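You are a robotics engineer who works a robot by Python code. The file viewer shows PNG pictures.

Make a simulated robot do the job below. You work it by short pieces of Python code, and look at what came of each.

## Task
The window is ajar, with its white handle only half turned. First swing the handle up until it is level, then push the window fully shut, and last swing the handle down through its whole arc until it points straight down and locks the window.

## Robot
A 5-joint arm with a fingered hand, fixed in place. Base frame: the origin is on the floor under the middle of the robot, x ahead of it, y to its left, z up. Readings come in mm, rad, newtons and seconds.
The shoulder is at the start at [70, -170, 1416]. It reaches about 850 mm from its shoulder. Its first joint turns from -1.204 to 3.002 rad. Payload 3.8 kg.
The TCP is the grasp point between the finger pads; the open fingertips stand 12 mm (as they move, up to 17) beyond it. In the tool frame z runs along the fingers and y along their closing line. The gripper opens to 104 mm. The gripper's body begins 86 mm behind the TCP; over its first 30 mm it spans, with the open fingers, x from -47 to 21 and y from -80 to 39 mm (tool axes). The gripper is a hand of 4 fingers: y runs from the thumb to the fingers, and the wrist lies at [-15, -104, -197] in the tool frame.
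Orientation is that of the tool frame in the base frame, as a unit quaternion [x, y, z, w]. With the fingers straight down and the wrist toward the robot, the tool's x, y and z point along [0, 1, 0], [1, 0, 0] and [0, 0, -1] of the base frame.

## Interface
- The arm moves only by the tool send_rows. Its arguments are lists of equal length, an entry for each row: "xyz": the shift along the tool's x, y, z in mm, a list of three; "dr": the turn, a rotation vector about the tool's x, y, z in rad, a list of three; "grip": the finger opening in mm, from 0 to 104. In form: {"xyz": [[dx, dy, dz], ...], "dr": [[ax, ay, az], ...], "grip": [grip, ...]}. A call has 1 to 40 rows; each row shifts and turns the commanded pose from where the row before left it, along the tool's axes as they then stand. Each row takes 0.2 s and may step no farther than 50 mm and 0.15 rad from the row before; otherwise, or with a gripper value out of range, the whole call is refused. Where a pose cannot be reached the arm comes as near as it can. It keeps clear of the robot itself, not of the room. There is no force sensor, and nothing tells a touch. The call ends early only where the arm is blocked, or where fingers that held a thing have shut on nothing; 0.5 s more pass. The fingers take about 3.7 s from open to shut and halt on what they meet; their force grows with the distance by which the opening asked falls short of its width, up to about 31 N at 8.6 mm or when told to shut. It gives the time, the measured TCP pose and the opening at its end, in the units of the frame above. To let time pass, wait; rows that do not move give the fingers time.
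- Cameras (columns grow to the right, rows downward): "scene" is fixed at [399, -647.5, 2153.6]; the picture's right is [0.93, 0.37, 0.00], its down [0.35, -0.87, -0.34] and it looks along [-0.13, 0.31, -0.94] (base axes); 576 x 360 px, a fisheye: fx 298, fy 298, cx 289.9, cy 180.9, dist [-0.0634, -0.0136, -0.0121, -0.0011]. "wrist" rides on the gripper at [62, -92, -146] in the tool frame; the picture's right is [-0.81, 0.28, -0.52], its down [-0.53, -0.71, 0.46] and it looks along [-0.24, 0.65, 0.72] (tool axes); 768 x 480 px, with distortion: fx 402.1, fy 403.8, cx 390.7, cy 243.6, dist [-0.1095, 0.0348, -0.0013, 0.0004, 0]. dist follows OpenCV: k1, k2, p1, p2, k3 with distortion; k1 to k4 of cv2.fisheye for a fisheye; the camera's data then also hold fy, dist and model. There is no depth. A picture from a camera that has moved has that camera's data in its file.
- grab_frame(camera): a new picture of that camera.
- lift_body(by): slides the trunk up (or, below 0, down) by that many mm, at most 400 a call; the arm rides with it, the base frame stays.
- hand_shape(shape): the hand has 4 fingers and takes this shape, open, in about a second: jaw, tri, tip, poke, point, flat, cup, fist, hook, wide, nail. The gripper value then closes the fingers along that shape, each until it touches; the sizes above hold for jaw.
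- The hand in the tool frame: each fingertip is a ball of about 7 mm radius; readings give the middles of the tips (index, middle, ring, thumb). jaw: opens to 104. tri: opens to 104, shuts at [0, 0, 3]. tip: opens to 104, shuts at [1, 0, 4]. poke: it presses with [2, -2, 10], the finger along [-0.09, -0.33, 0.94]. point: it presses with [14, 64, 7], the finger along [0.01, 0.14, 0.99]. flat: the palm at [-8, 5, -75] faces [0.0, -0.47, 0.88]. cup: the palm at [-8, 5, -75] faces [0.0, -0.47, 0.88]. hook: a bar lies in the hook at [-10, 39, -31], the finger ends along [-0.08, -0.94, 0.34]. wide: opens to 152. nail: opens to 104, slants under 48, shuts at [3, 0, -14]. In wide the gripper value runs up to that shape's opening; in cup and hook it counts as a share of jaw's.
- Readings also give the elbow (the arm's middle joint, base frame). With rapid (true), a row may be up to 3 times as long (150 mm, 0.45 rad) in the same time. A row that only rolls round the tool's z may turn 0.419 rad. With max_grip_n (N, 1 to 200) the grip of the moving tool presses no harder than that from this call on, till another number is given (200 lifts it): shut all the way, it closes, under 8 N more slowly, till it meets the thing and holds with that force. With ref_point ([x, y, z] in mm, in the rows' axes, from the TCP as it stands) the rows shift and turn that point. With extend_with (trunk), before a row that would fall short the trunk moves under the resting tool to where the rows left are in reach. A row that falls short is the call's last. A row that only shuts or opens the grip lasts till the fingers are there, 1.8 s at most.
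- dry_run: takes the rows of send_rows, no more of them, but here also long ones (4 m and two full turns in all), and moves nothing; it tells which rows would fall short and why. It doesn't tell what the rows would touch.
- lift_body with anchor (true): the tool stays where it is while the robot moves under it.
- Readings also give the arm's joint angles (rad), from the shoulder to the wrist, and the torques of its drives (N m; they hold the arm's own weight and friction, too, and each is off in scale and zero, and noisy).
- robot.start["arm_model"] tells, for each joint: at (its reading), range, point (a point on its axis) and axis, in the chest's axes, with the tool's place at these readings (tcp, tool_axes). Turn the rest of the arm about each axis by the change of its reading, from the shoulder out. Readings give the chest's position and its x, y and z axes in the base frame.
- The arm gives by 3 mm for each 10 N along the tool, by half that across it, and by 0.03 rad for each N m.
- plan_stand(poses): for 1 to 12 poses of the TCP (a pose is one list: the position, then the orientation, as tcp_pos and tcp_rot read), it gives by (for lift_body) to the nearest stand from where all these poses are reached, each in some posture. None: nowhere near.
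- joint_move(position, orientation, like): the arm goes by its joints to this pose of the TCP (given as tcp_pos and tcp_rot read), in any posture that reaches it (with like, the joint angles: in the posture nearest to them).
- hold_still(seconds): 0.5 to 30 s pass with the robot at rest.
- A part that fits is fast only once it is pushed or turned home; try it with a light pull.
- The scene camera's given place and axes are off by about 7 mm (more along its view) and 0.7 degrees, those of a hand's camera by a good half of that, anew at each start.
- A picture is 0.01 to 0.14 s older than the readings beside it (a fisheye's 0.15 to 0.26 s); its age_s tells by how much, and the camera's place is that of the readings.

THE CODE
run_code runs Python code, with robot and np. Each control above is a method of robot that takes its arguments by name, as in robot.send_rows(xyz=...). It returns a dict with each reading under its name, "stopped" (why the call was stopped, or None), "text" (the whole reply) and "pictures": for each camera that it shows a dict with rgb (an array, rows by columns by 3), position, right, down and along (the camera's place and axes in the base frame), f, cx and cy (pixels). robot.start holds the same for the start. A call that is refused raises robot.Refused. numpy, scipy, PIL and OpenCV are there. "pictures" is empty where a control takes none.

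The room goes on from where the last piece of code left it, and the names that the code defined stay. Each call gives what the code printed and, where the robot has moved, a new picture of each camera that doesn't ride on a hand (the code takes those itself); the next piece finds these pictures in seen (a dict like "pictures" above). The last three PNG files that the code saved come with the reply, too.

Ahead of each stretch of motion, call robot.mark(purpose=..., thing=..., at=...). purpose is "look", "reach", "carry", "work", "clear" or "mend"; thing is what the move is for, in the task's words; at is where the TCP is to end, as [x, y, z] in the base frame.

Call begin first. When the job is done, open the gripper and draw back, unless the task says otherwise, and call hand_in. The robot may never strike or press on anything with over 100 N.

Request:
begin()

```text
The code runs in /workdir/runs/start0.
time_s: 0.0
tcp_pos: [564.1, -201.8, 1703.8]
tcp_rot: [0.706, 0.708, 0.001, -0.002]
opening: 103.6
shape: jaw
fingertips: [[5.9, 57.9, 3.6], [-11.0, 59.3, 3.8], [-28.4, 59.2, 0.5], [-0.5, -58.0, 2.0]]
joint angles: [2.306, 0.077, 0.0, 0.351, 0.0, -2.011, -0.077]
joint torques: [13.98, -0.41, -0.1, 3.2, -0.03, 0.66, 0.09]
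elbow: [299.7, -195.1, 1666.4]
trunk travel left (down, up): [-868.0, 72.0]
chest position: [-0.7, 0.8, 1416.5]
chest axes: [[1.0, 0.0, -0.0001], [0.0, 1.0, 0.0001], [0.0001, -0.0001, 1.0]]
at 0 s; pictures: scene
```

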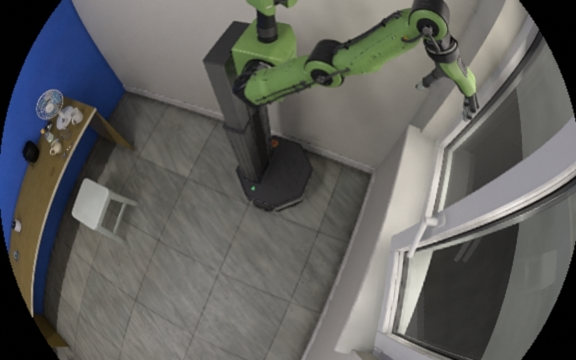

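```python
from PIL import Image
import cv2, json
print({k:v for k,v in robot.start.items() if k!='pictures'})
s=robot.grab_frame(camera='scene'); w=robot.grab_frame(camera='wrist')
ps=s['pictures']['scene']; pw=w['pictures']['wrist']
print({k:v for k,v in ps.items() if k!='rgb'})
print({k:v for k,v in pw.items() if k!='rgb'})
Image.fromarray(ps['rgb']).resize((1728,1080),Image.LANCZOS).save('s.png')
Image.fromarray(ps['rgb'][150:330,350:530]).resize((1080,1080),Image.BICUBIC).save('s2.png')
Image.fromarray(pw['rgb']).resize((1536,960),Image.LANCZOS).save('w.png')
```

```text
{'stopped': None, 'text': 'time_s: 0.0\ntcp_pos: [564.1, -201.8, 1703.8]\ntcp_rot: [0.706, 0.708, 0.001, -0.002]\nopening: 103.6\nshape: jaw\nfingertips: [[5.9, 57.9, 3.6], [-11.0, 59.3, 3.8], [-28.4, 59.2, 0.5], [-0.5, -58.0, 2.0]]\njoint angles: [2.306, 0.077, 0.0, 0.351, 0.0, -2.011, -0.077]\njoint torques: [13.98, -0.41, -0.1, 3.2, -0.03, 0.66, 0.09]\nelbow: [299.7, -195.1, 1666.4]\ntrunk travel left (down, up): [-868.0, 72.0]\nchest position: [-0.7, 0.8, 1416.5]\nchest axes: [[1.0, 0.0, -0.0001], [0.0, 1.0, 0.0001], [0.0001, -0.0001, 1.0]]', 'time_s': 0.0, 'tcp_pos': [564.1, -201.8, 1703.8], 'tcp_rot': [0.706, 0.708, 0.001, -0.002], 'opening': 103.6, 'shape': 'jaw', 'fingertips': [[5.9, 57.9, 3.6], [-11.0, 59.3, 3.8], [-28.4, 59.2, 0.5], [-0.5, -58.0, 2.0]], 'joint angles': [2.306, 0.077, 0.0, 0.351, 0.0, -2.011, -0.077], 'joint torques': [13.98, -0.41, -0.1, 3.2, -0.03, 0.66, 0.09], 'elbow': [299.7, -195.1, 1666.4], 'trunk travel left (down, up)': [-868.0, 72.0], 'chest position': [-0.7, 0.8, 1416.5], 'chest axes': [[1.0, 0.0, -0.0001], [0.0, 1.0, 0.0001], [0.0001, -0.0001, 1.0]], 'arm_model': {'at': [2.30523, 0.07749, 0.0, 0.35081, 0.0, -2.0101, -0.07749], 'range': [[-1.15192, 2.96706], [-0.40143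, 2.56563], [0.0, 0.0], [0.03491, 2.51327], [0.0, 0.0], [-2.00713, 2.00713], [-3.00197, 3.00197]], 'point': [[69.9, -100.2, 0.1], [69.9, -169.4, 0.1], [145.3, -177.3, 68.2], [301.2, -195.6, 249.0], [369.6, -203.0, 315.2], [459.1, -217.0, 485.3], [492.2, -216.7, 441.4]], 'axis': [[0.0, -1.0, 0.0001], [0.6702, -0.0001, -0.7421], [0.0, 0.0, 0.0], [-0.0575, -0.997, -0.0518], [0.0, 0.0, 0.0], [-0.0575, -0.997, -0.0518], [0.6023, 0.0067, -0.7982]], 'slides': [False, False, False, False, False, False, False], 'tcp': [563.6, -200.6, 288.2], 'tool_axes': [[-0.0043, 1.0, 0.0052], [1.0, 0.0043, 0.0007], [0.0007, 0.0052, -1.0]]}}
{'position': array([ 399. , -647.5, 2153.6]), 'right': array([0.9273, 0.3743, 0.    ]), 'down': array([ 0.3521, -0.8724, -0.3389]), 'along': array([-0.1269,  0.3143, -0.9408]), 'f': 298.0, 'cx': 289.9, 'cy': 180.9, 'fy': 298.0, 'dist': array([-0.0634, -0.0136, -0.0121, -0.0011]), 'model': 'fisheye', 'age_s': 0.219}
{'position': array([ 472.3, -139.3, 1850.9]), 'right': array([ 0.2779, -0.8111,  0.5146]), 'down': array([-0.7099, -0.5343, -0.459 ]), 'along': array([ 0.6473, -0.2378, -0.7243]), 'f': 402.1, 'cx': 390.7, 'cy': 243.6, 'fy': 403.8, 'dist': array([-0.1095,  0.0348, -0.0013,  0.0004,  0.    ]), 'model': 'radial', 'age_s': 0.102}
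at 0 s; pictures: s.png, s2.png, w.png
```

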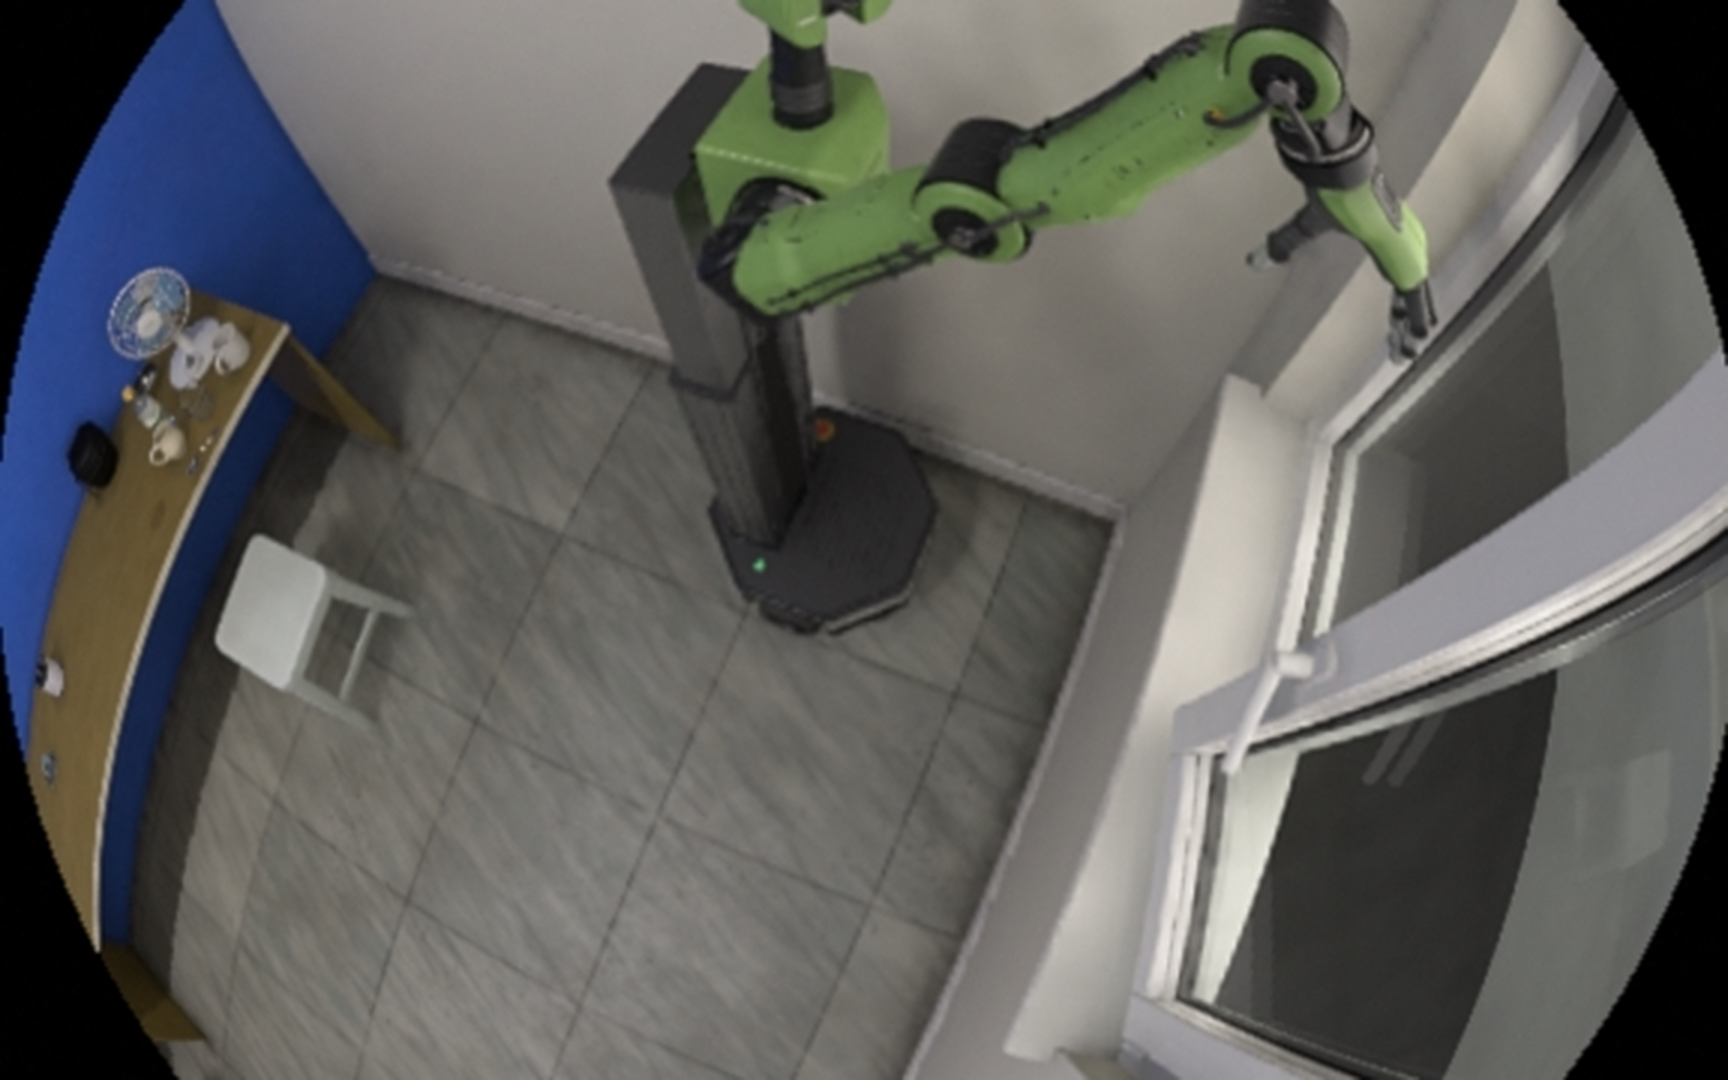

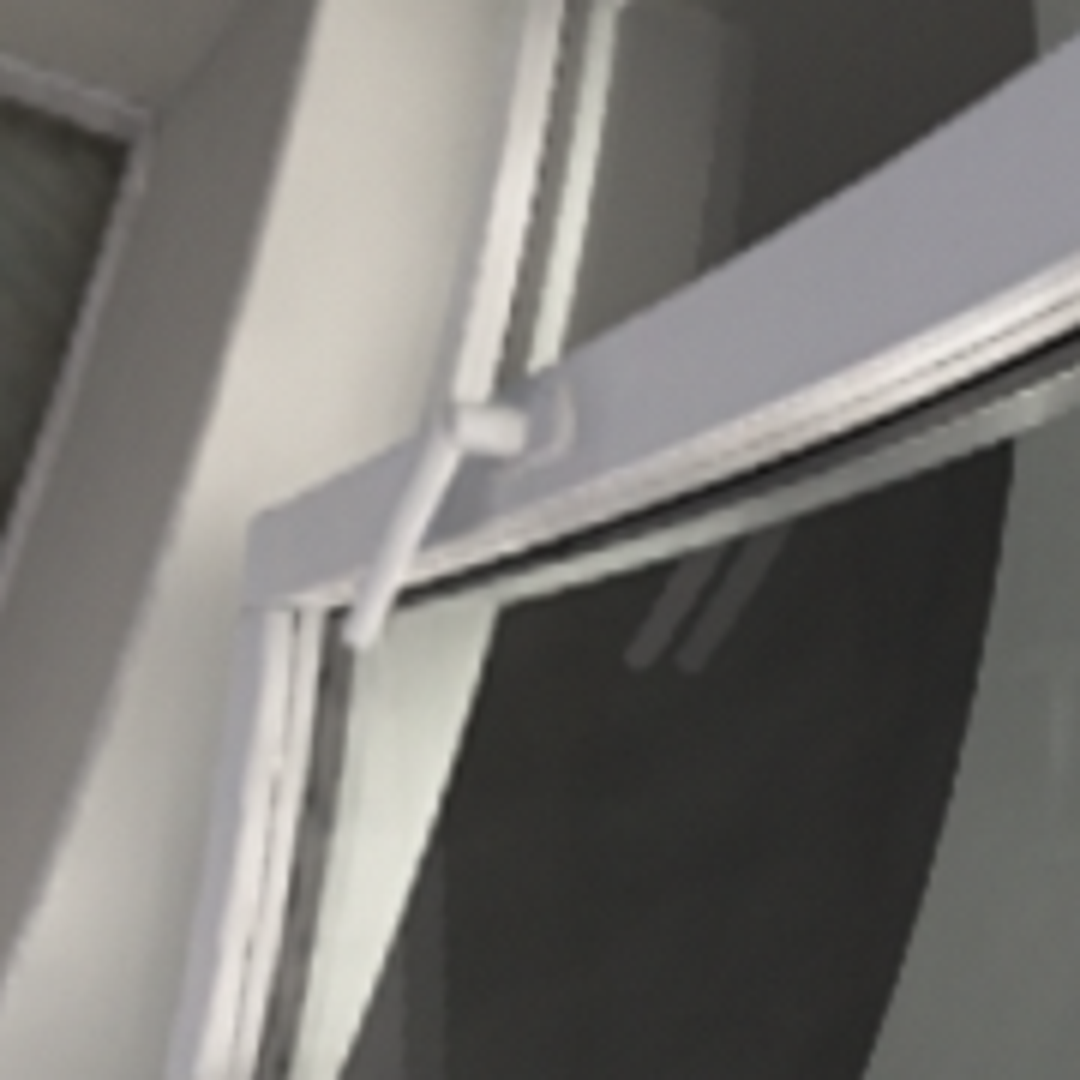

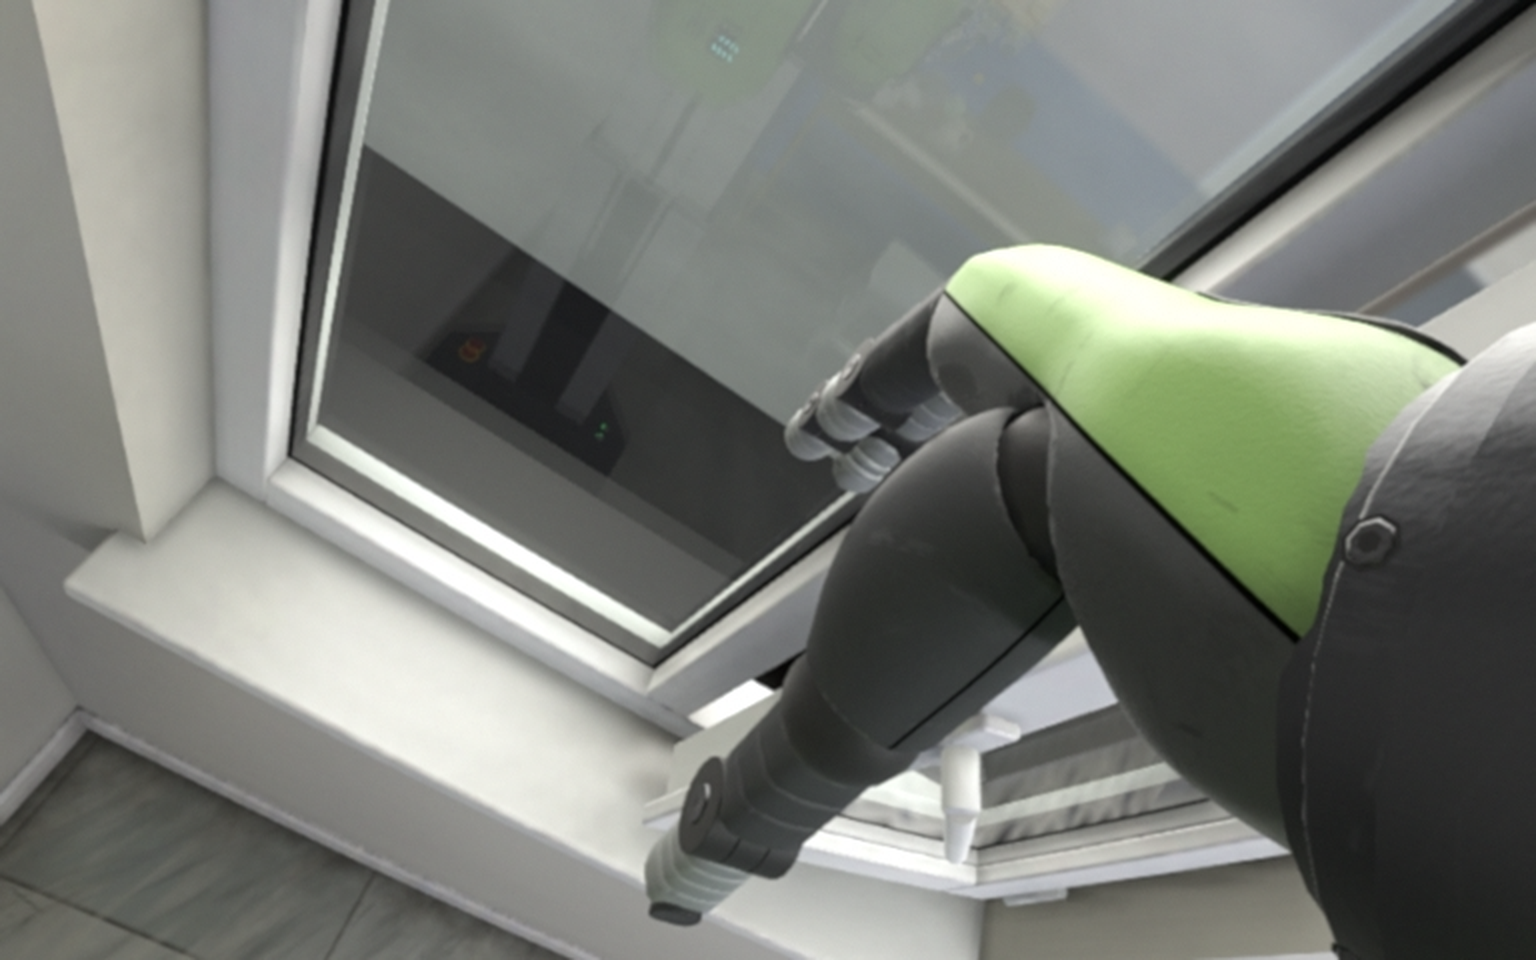

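```python
from scipy.spatial.transform import Rotation as Rot
from scipy.optimize import least_squares
from PIL import ImageDraw
np.set_printoptions(precision=3,suppress=True,linewidth=160)
def grab(cam,n=6):
    ims=[]
    for i in range(n):
        r=robot.grab_frame(camera=cam); p=r['pictures'][cam]; ims.append(p['rgb'].astype(float))
    p=dict(p); p['rgb']=np.clip(np.mean(ims,0),0,255).astype(np.uint8); p['r']={k:v for k,v in r.items() if k!='pictures'}
    return p
def K(p): return np.array([[p['f'],0,p['cx']],[0,p['fy'],p['cy']],[0,0,1.]])
def RC(p): return np.array([p['right'],p['down'],p['along']]).T
def ray(p,uv):
    a=np.array(uv,float).reshape(1,1,2)
    if p['model']=='fisheye': n=cv2.fisheye.undistortPoints(a,K(p),np.array(p['dist']))[0,0]
    else: n=cv2.undistortPointsIter(a,K(p),np.array(p['dist']),None,None,(3,100,1e-9))[0,0]
    d=RC(p)@np.array([n[0],n[1],1]); return np.array(p['position'],float),d/np.linalg.norm(d)
def proj(p,X):
    X=np.atleast_2d(np.array(X,float)); c=((X-p['position'])@np.linalg.inv(RC(p)).T).reshape(-1,1,3)
    if p['model']=='fisheye': u=cv2.fisheye.projectPoints(c,np.zeros(3),np.zeros(3),K(p),np.array(p['dist']))[0]
    else: u=cv2.projectPoints(c,np.zeros(3),np.zeros(3),K(p),np.array(p['dist']))[0]
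    return u.reshape(-1,2)
def tri(*obs):
    A=np.zeros((3,3));b=np.zeros(3);rs=[ray(p,uv) for p,uv in obs]
    for o,d in rs:
        M=np.eye(3)-np.outer(d,d);A+=M;b+=M@o
    X=np.linalg.solve(A,b)
    return X,[round(float(np.linalg.norm(np.cross(X-o,d))),1) for o,d in rs]
def onplane(p,uv,ax,val):
    o,d=ray(p,uv); return o+d*(val-o[ax])/d[ax]
def crop(p,x0,y0,x1,y1,sc,fn,step=10,pts=None,lines=None,gain=None):
    a=p['rgb'][y0:y1,x0:x1]
    if gain is not None: a=np.clip((a.astype(float)-gain[0])*255/(gain[1]-gain[0]),0,255).astype(np.uint8)
    im=Image.fromarray(a).resize((int((x1-x0)*sc),int((y1-y0)*sc)),Image.BICUBIC); d=ImageDraw.Draw(im)
    f=lambda u,v:((u-x0+.5)*sc,(v-y0+.5)*sc)
    for x in range((x0//step+1)*step,x1,step):
        d.line([f(x,y0)[0],0,f(x,y0)[0],8],fill='red'); d.text((f(x,y0)[0]-8,10),str(x),fill='red')
        for y in range((y0//step+1)*step,y1,step):
            u,v=f(x,y); d.rectangle([u-.5,v-.5,u+.5,v+.5],fill='red')
    for y in range((y0//step+1)*step,y1,step):
        d.line([0,f(x0,y)[1],8,f(x0,y)[1]],fill='red'); d.text((10,f(x0,y)[1]-5),str(y),fill='red')
    if pts is not None:
        for uv in proj(p,pts):
            u,v=f(*uv); d.ellipse([u-4,v-4,u+4,v+4],outline='cyan')
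    if lines is not None:
        for a_,b_ in lines:
            P=np.linspace(a_,b_,40); c=(P-p['position'])@RC(p); ok=c[:,2]/np.linalg.norm(c,axis=1)>0.45
            if ok.sum()>1: d.line([f(*uv) for uv in proj(p,P[ok])],fill='lime')
    im.save(fn)
S0=grab('scene',10);W0=grab('wrist',10)
crop(S0,385,195,465,275,14,'a.png',5)
crop(W0,300,310,560,470,6,'b.png',10)
crop(W0,440,330,540,450,10,'c.png',5)
```

```text
at 0 s; pictures: a.png, b.png, c.png
```

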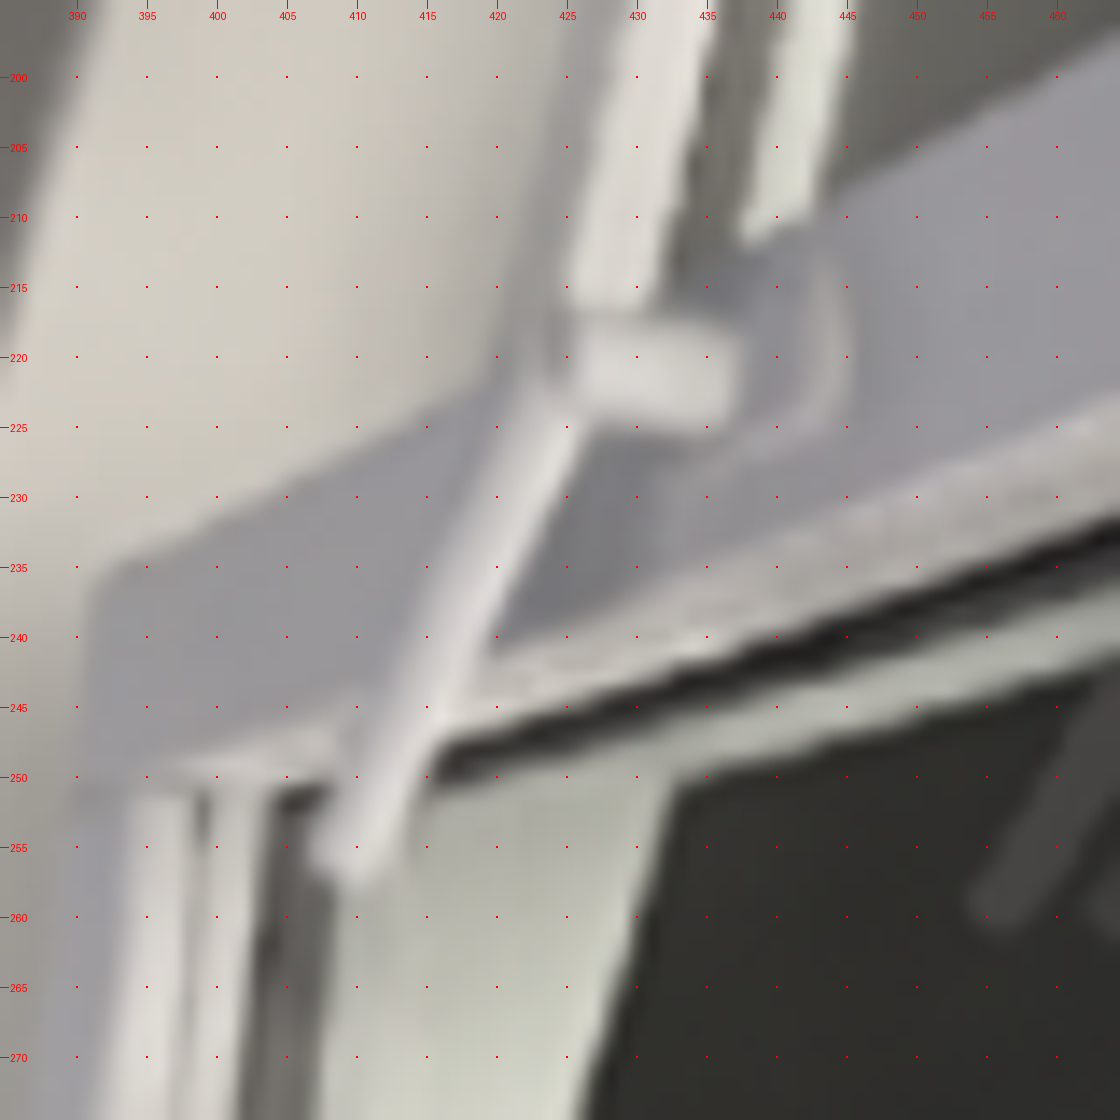

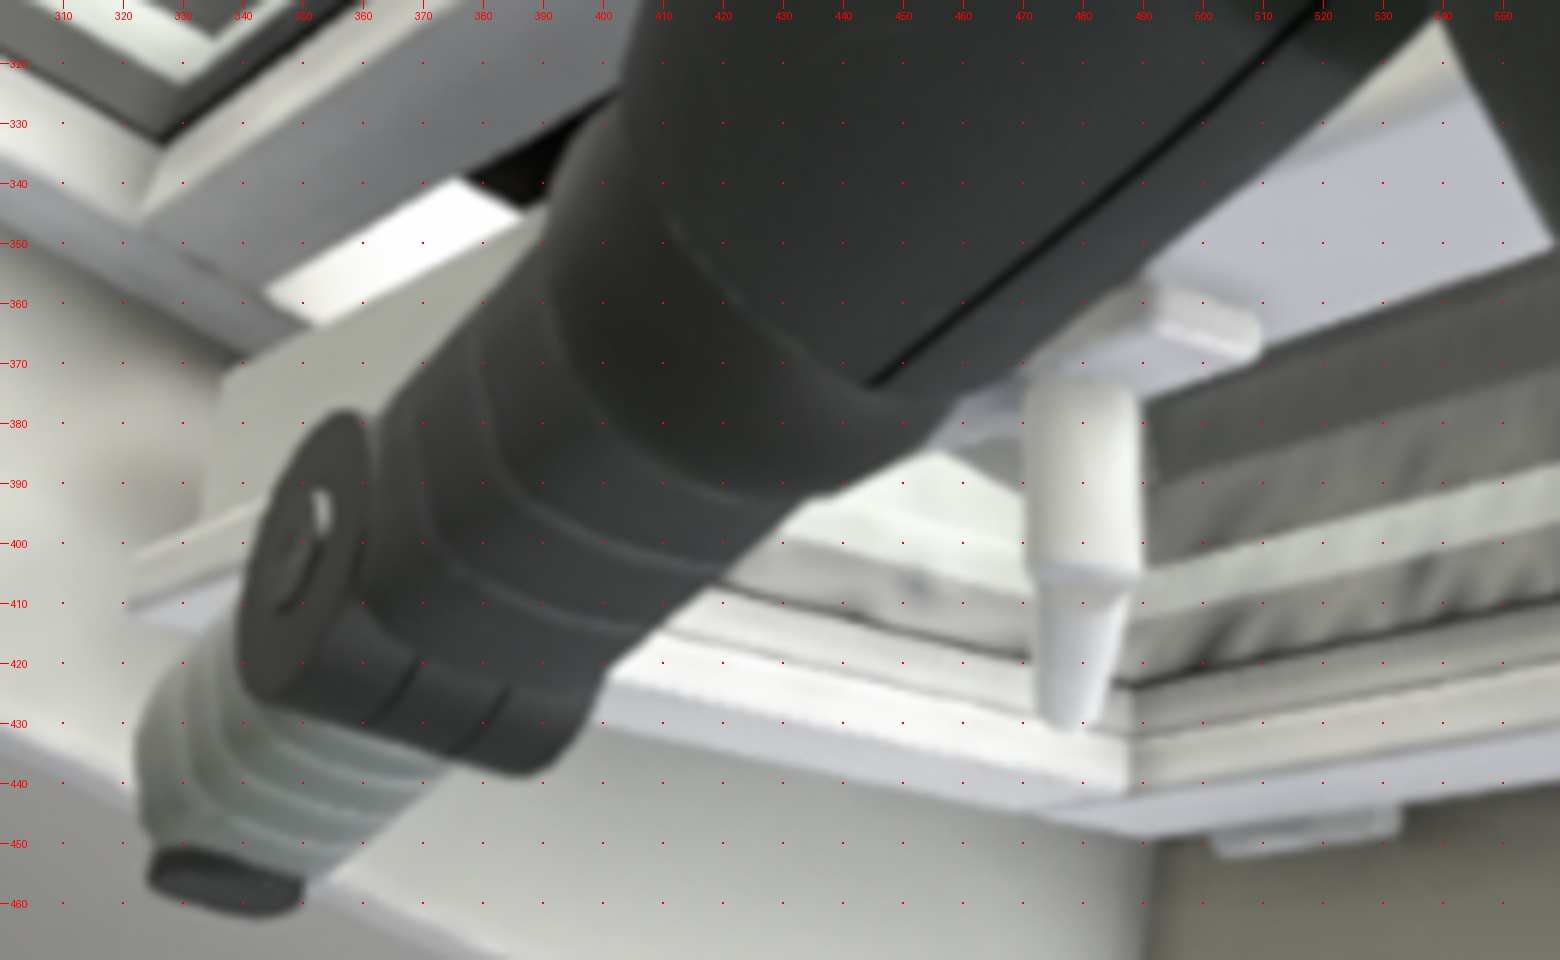

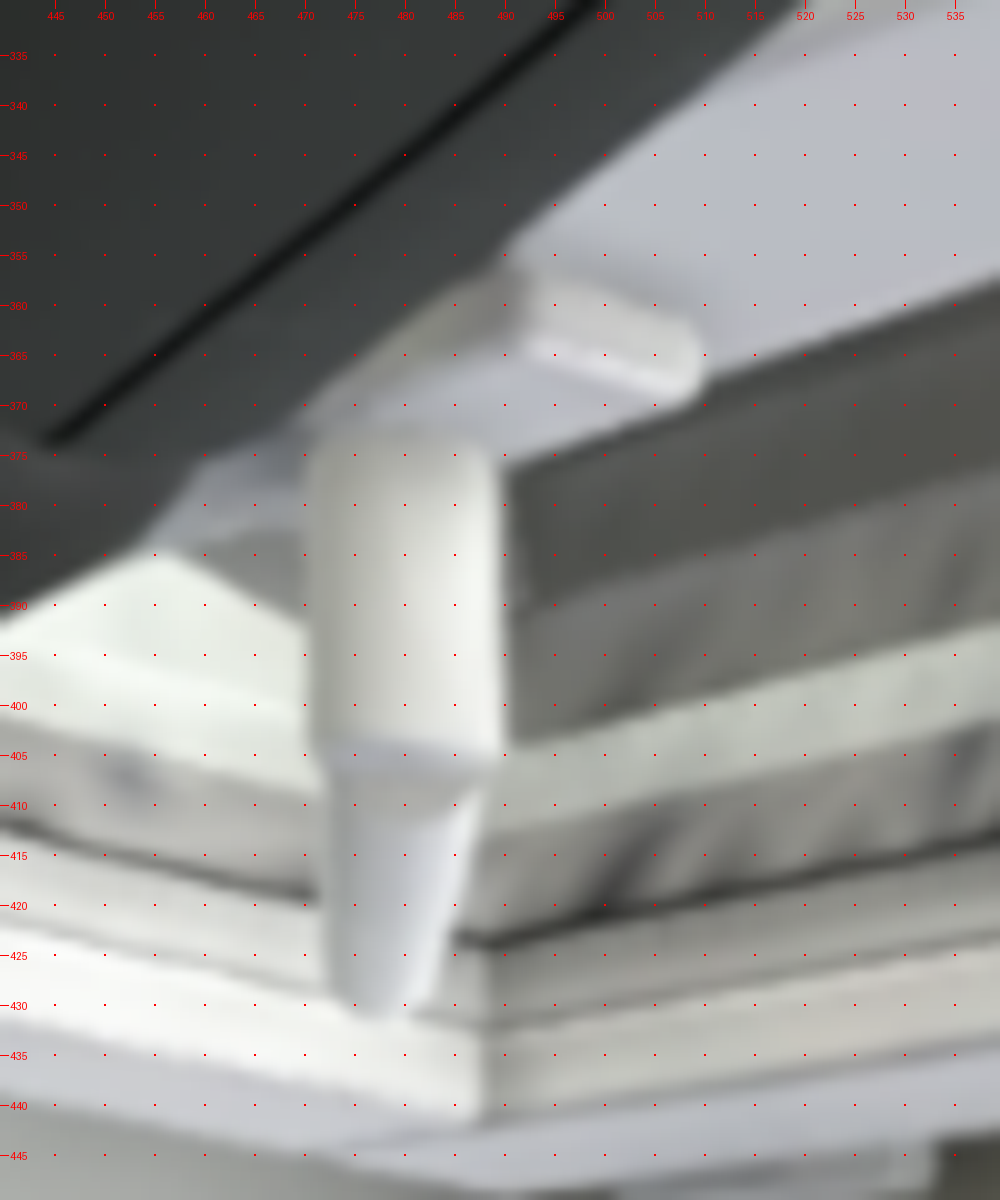

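```python
crop(S0,355,100,475,200,10,'a.png',5)
crop(S0,320,280,440,360,11,'b.png',5)
crop(W0,10,180,210,380,6,'c.png',10)
print('neck front',tri((S0,(423.5,220.5)),(W0,(480,405))))
print('neck base',tri((S0,(435,221.5)),(W0,(480,376))))
print('tip',tri((S0,(409.5,256)),(W0,(477,428))))
print('sash bottom free corner',tri((S0,(391,236)),(W0,(320.5,411))))
print('rose top', tri((S0,(442.5,219)),(W0,(500,367))))
```

```text
neck front (array([ 646.452, -408.193, 1516.739]), [2.0, 2.0])
neck base (array([ 676.973, -400.598, 1518.713]), [1.5, 1.5])
tip (array([ 665.094, -481.164, 1428.191]), [1.0, 1.0])
sash bottom free corner (array([ 681.213, -366.082, 1133.278]), [1.3, 1.3])
rose top (array([ 680.815, -400.379, 1549.891]), [0.3, 0.3])
at 0 s; pictures: a.png, b.png, c.png
```

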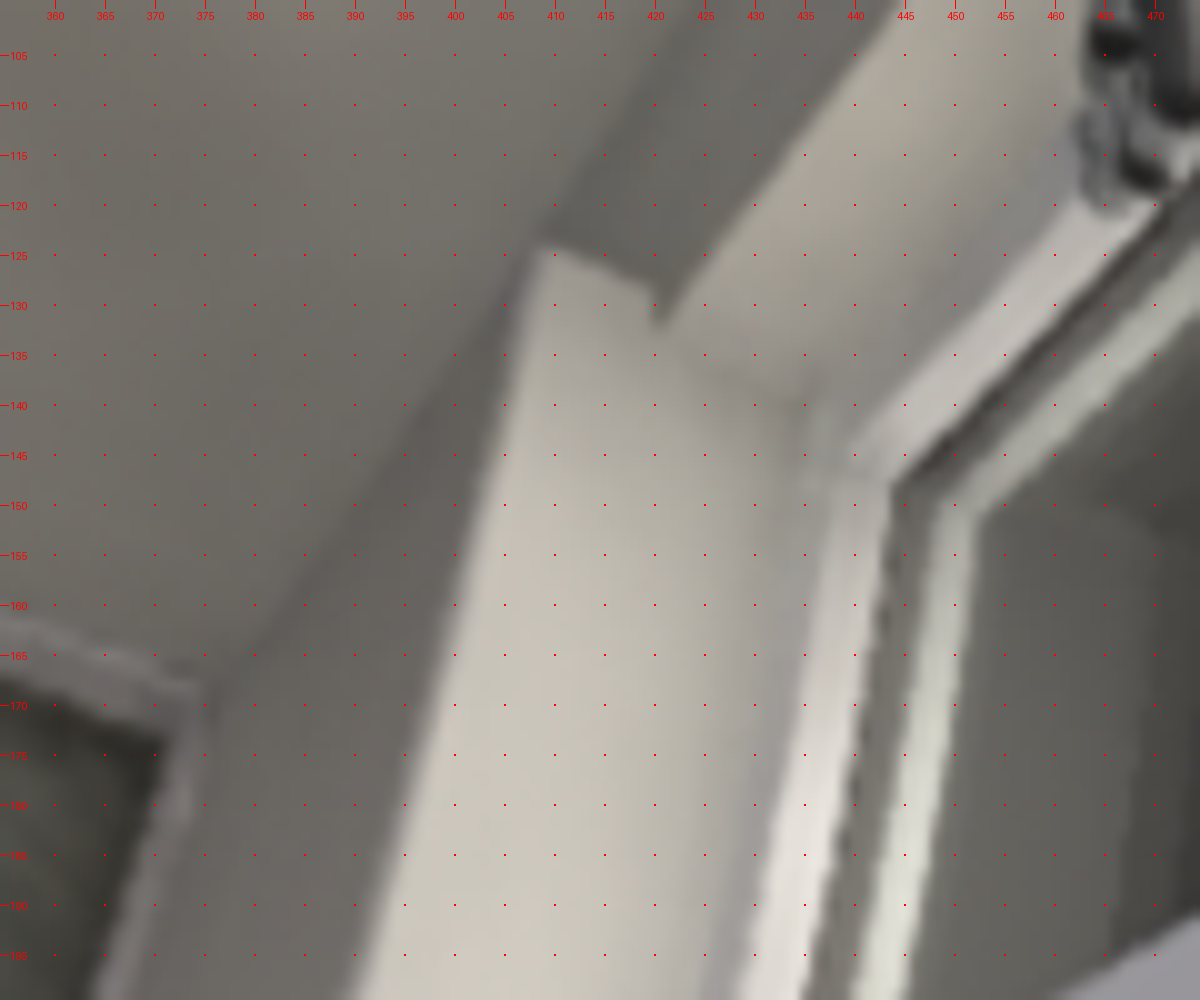

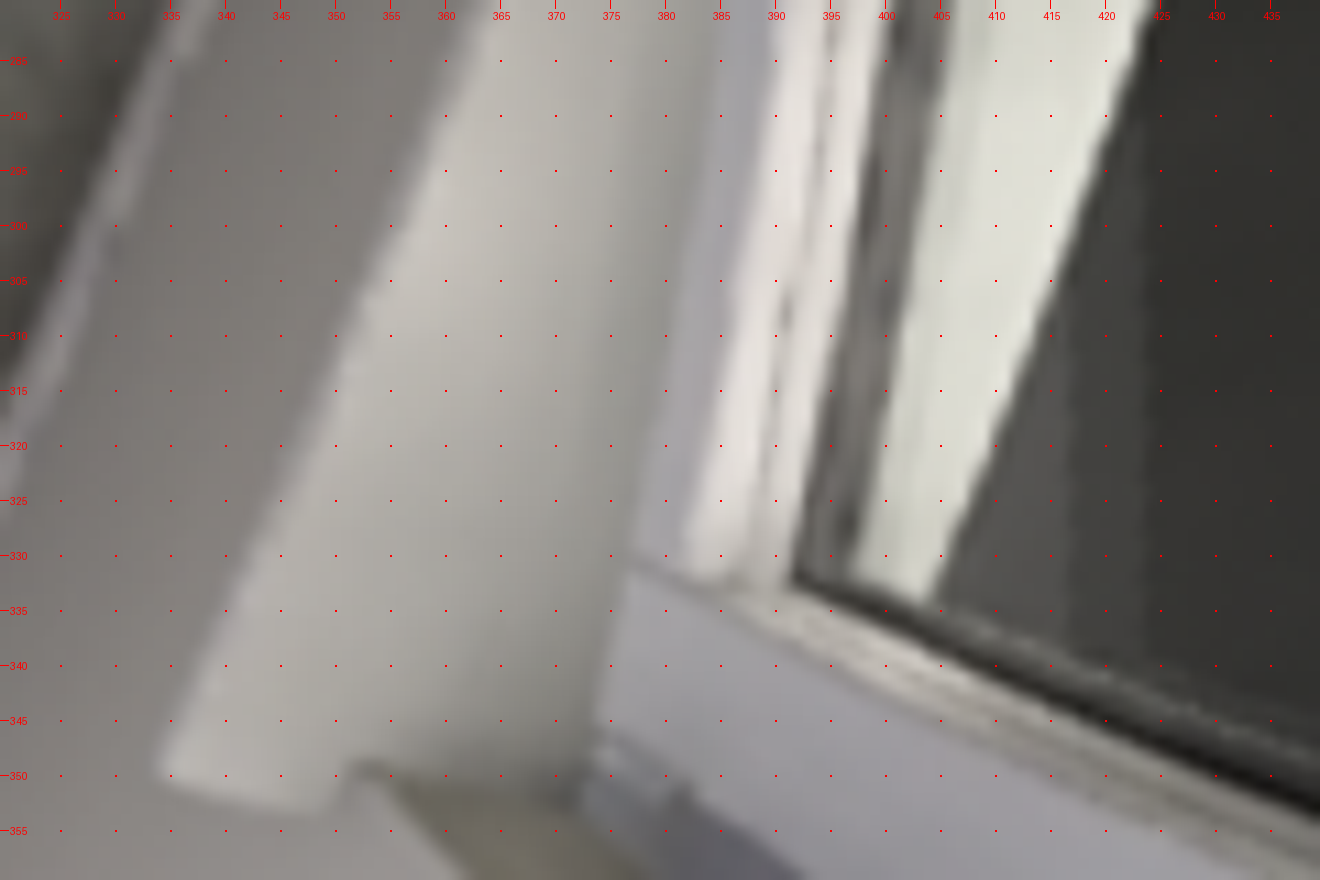

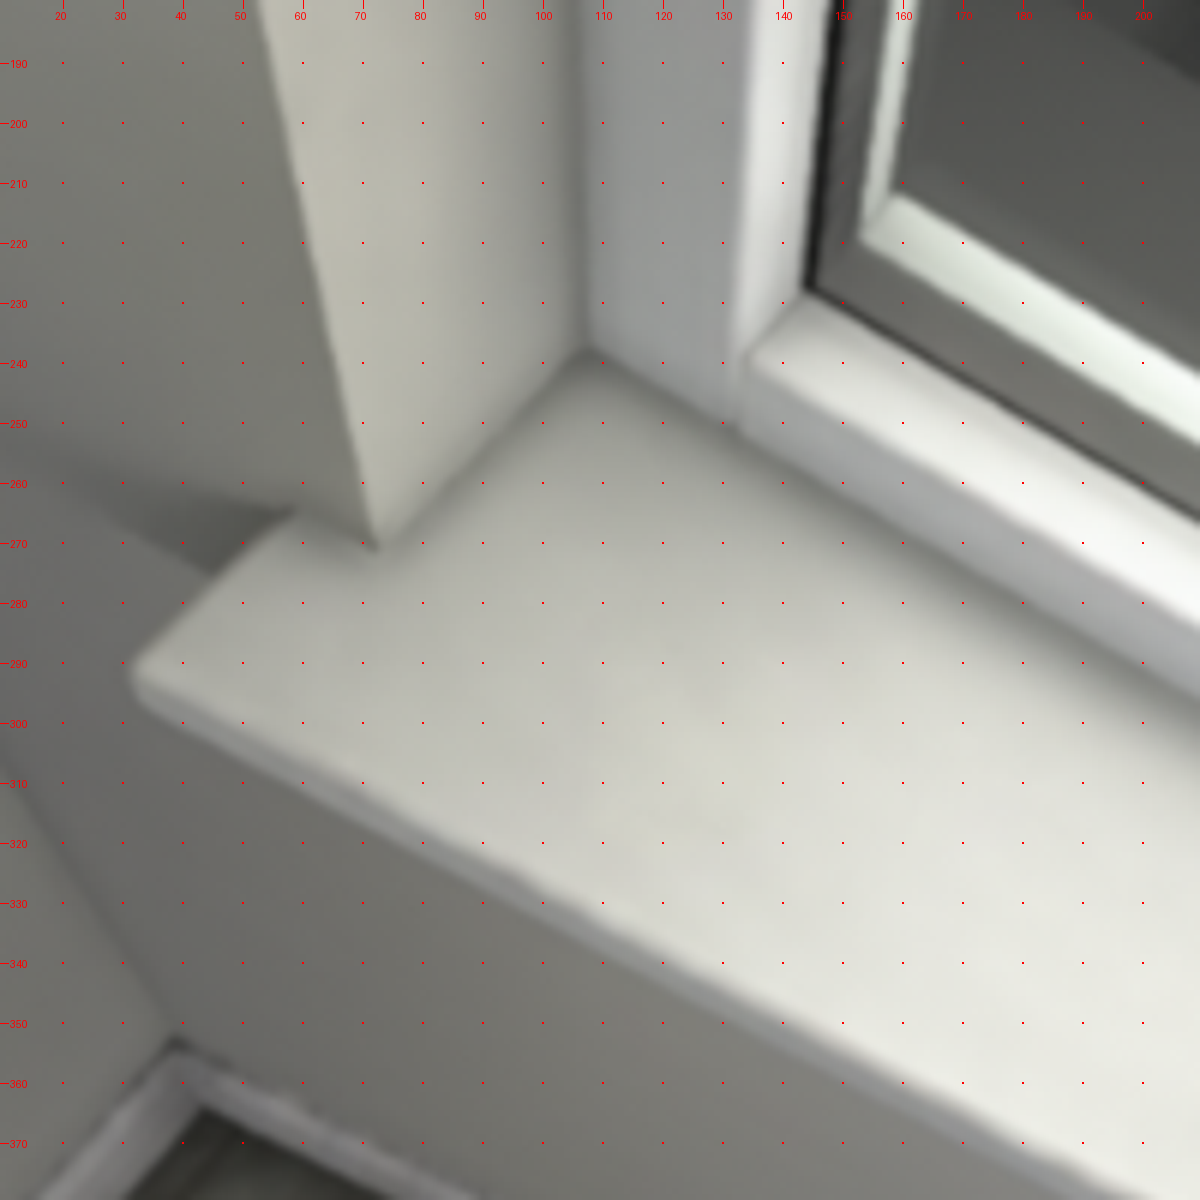

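```python
M={'sill corner':((408.5,124.3),(32,290.5)),'sill wall':((420,128.3),(59,265)),'reveal':((420.5,132.5),(72.5,271.3)),
'frame corner':((434,140),(107.5,237.5)),'glass corner':((443.5,148.5),(144,227.7)),'floor corner':((371.3,173.3),(43.5,364)),
'sash gasket hinge corner':((391.5,332.3),(488,424)),'sash inner corner':((382,332.3),(487.5,442)),'hinge top':((381,352),(532,446)),'hinge bot':((374,349),(503,450))}
for k,(a,b) in M.items(): print(k,tri((S0,a),(W0,b)))
for z in [1080,1090,1100]:
    print(z,[onplane(S0,uv,2,z) for uv in [(408.5,124.3),(334,350),(349,353.3),(351.5,349),(372,352.5)]])
    print(z,[onplane(W0,uv,2,z) for uv in [(107.5,237.5),(200,291),(300,348),(339,369.5),(32,290.5),(200,374),(380,467)]])
print([onplane(S0,uv,2,0) for uv in [(371.3,173.3),(320,311),(302,358)]])
print([onplane(W0,uv,2,0) for uv in [(43.5,364),(187,437),(275,479)]])
for z in [1125,1133,1140]:
    print(z,[onplane(S0,uv,2,z) for uv in [(391,236),(389.5,251),(384,282),(376.5,330.5),(373.5,346)]])
    print(z,[onplane(W0,uv,2,z) for uv in [(320.5,411),(400,430.5),(471,446),(490,449.5)]])
```

```text
sill corner (array([ 638.884,  134.092, 1116.464]), [0.1, 0.1])
sill wall (array([ 690.101,  128.645, 1129.823]), [1.8, 1.8])
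reveal (array([ 693.414,  106.488, 1131.78 ]), [3.7, 3.7])
frame corner (array([ 770.944,  106.948, 1122.841]), [0.7, 0.7])
glass corner (array([ 810.785,   65.325, 1151.113]), [1.2, 1.2])
floor corner (array([664.893, 287.985, 184.156]), [1.6, 1.6])
sash gasket hinge corner (array([ 788.996, -698.958, 1191.374]), [1.6, 1.6])
sash inner corner (array([ 755.56 , -707.606, 1187.668]), [0.9, 0.9])
hinge top (array([ 761.357, -769.079, 1249.44 ]), [3.6, 3.6])
hinge bot (array([ 764.951, -776.141, 1160.818]), [2.8, 2.8])
1080 [array([ 647.435,  161.589, 1080.   ]), array([ 645.485, -832.064, 1080.   ]), array([ 704.779, -828.581, 1080.   ]), array([ 706.62 , -809.251, 1080.   ]), array([ 790.044, -802.448, 1080.   ])]
1080 [array([ 789.264,  121.616, 1080.   ]), array([ 791.118,  -69.964, 1080.   ]), array([ 790.749, -293.426, 1080.   ]), array([ 790.59 , -387.065, 1080.   ]), array([ 647.037,  147.658, 1080.   ]), array([ 657.974, -151.531, 1080.   ]), array([ 651.497, -540.713, 1080.   ])]
1090 [array([ 645.121,  154.052, 1090.   ]), array([ 643.19 , -830.345, 1090.   ]), array([ 701.931, -826.894, 1090.   ]), array([ 703.755, -807.744, 1090.   ]), array([ 786.402, -801.005, 1090.   ])]
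1090 [array([ 785.152,  118.231, 1090.   ]), array([ 786.982,  -70.864, 1090.   ]), array([ 786.618, -291.427, 1090.   ]), array([ 786.461, -383.851, 1090.   ]), array([ 644.77 ,  143.936, 1090.   ]), array([ 655.566, -151.372, 1090.   ]), array([ 649.172, -535.506, 1090.   ])]
1100 [array([ 642.806,  146.516, 1100.   ]), array([ 640.894, -828.626, 1100.   ]), array([ 699.083, -825.208, 1100.   ]), array([ 700.889, -806.238, 1100.   ]), array([ 782.759, -799.562, 1100.   ])]
1100 [array([ 781.04 ,  114.847, 1100.   ]), array([ 782.846,  -71.763, 1100.   ]), array([ 782.487, -289.428, 1100.   ]), array([ 782.332, -380.637, 1100.   ]), array([ 642.503,  140.213, 1100.   ]), array([ 653.157, -151.214, 1100.   ]), array([ 646.848, -530.299, 1100.   ])]
[array([687.958, 375.522,   0.   ]), array([ 677.963, -764.066,    0.   ]), array([  698.609, -1156.478,     0.   ])]
[array([687.996, 335.094,   0.   ]), array([ 683.133, -251.667,    0.   ]), array([ 679.124, -649.516,    0.   ])]
1125 [array([ 682.184, -363.931, 1125.   ]), array([ 694.273, -418.689, 1125.   ]), array([ 712.753, -532.549, 1125.   ]), array([ 754.278, -710.323, 1125.   ]), array([ 768.198, -770.071, 1125.   ])]
1125 [array([ 684.952, -368.771, 1125.   ]), array([ 719.676, -537.793, 1125.   ]), array([ 757.851, -717.49 , 1125.   ]), array([ 770.337, -771.633, 1125.   ])]
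1133 [array([ 679.982, -366.136, 1133.   ]), array([ 691.976, -420.469, 1133.   ]), array([ 710.312, -533.443, 1133.   ]), array([ 751.515, -709.835, 1133.   ]), array([ 765.326, -769.117, 1133.   ])]
1133 [array([ 682.608, -366.242, 1133.   ]), array([ 716.95 , -533.402, 1133.   ]), array([ 754.704, -711.118, 1133.   ]), array([ 767.053, -764.664, 1133.   ])]
1140 [array([ 678.055, -368.066, 1140.   ]), array([ 689.967, -422.026, 1140.   ]), array([ 708.177, -534.226, 1140.   ]), array([ 749.097, -709.407, 1140.   ]), array([ 762.814, -768.283, 1140.   ])]
1140 [array([ 680.557, -364.029, 1140.   ]), array([ 714.564, -529.559, 1140.   ]), array([ 751.951, -705.542, 1140.   ]), array([ 764.179, -758.566, 1140.   ])]
at 0 s; pictures: none, as the robot has not moved
```

```python
am=robot.start['arm_model']
JI=[0,1,3,5,6]
q0=np.array(am['at'])[JI]; PT=np.array(am['point'])[JI]; AX=np.array(am['axis'])[JI]; AX/=np.linalg.norm(AX,axis=1)[:,None]
RNG=np.array(am['range'])[JI]
R0=Rot.from_matrix(np.array(am['tool_axes']).T).as_matrix(); T0=np.array(am['tcp'])
def fk(q,ch=(0,0,1416.),full=False):
    R=np.eye(3);t=np.array(ch,float);pts=[];axs=[]
    for i in range(5):
        pts.append(R@PT[i]+t);axs.append(R@AX[i])
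        Ri=Rot.from_rotvec(AX[i]*(q[i]-q0[i])).as_matrix()
        t=t+R@(PT[i]-Ri@PT[i]);R=R@Ri
    if full: return R@T0+t,R@R0,np.array(pts),np.array(axs)
    return R@T0+t,R@R0
def pose(r): return np.array(r['tcp_pos'],float),Rot.from_quat(r['tcp_rot']).as_matrix()
print(fk(q0,full=True)); print(pose(robot.start)); print(W0['r'])
p,R=pose(robot.start); tips=np.array(robot.start['fingertips'])@R.T+p
_,_,jp,ja=fk(q0,full=True)
print(proj(S0,tips),proj(W0,tips))
crop(S0,400,50,500,130,12,'a.png',5,pts=tips)
crop(W0,280,140,560,480,3.5,'b.png',10,pts=tips)
print(fk(np.zeros(5),full=True))
```

```text
(array([ 563.6, -200.6, 1704.2]), array([[-0.004,  1.   ,  0.001],
       [ 1.   ,  0.004,  0.005],
       [ 0.005,  0.001, -1.   ]]), array([[  69.9, -100.2, 1416.1],
       [  69.9, -169.4, 1416.1],
       [ 301.2, -195.6, 1665. ],
       [ 459.1, -217. , 1901.3],
       [ 492.2, -216.7, 1857.4]]), array([[ 0.   , -1.   ,  0.   ],
       [ 0.67 , -0.   , -0.742],
       [-0.058, -0.997, -0.052],
       [-0.058, -0.997, -0.052],
       [ 0.602,  0.007, -0.798]]))
(array([ 564.1, -201.8, 1703.8]), array([[-0.003,  1.   , -0.001],
       [ 1.   ,  0.003,  0.004],
       [ 0.004, -0.001, -1.   ]]))
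{'stopped': None, 'text': 'taken', 'taken': ''}
[[462.003 106.761]
 [462.235 112.793]
 [462.557 118.111]
 [416.744  86.714]] [[408.598 230.887]
 [433.147 245.777]
 [460.642 259.711]
 [347.545 454.467]]
(array([  34.717, -154.543,  572.77 ]), array([[-0.   ,  0.799, -0.602],
       [ 1.   , -0.   , -0.   ],
       [-0.   , -0.602, -0.799]]), array([[  69.9  , -100.2  , 1416.1  ],
       [  69.895, -169.4  , 1416.112],
       [  99.619, -169.378, 1076.621],
       [  69.963, -169.436,  793.163],
       [  69.96 , -169.516,  738.182]]), array([[ 0., -1.,  0.],
       [-1., -0., -0.],
       [ 0., -1.,  0.],
       [ 0., -1.,  0.],
       [ 0., -0., -1.]]))
at 0 s; pictures: a.png, b.png
```

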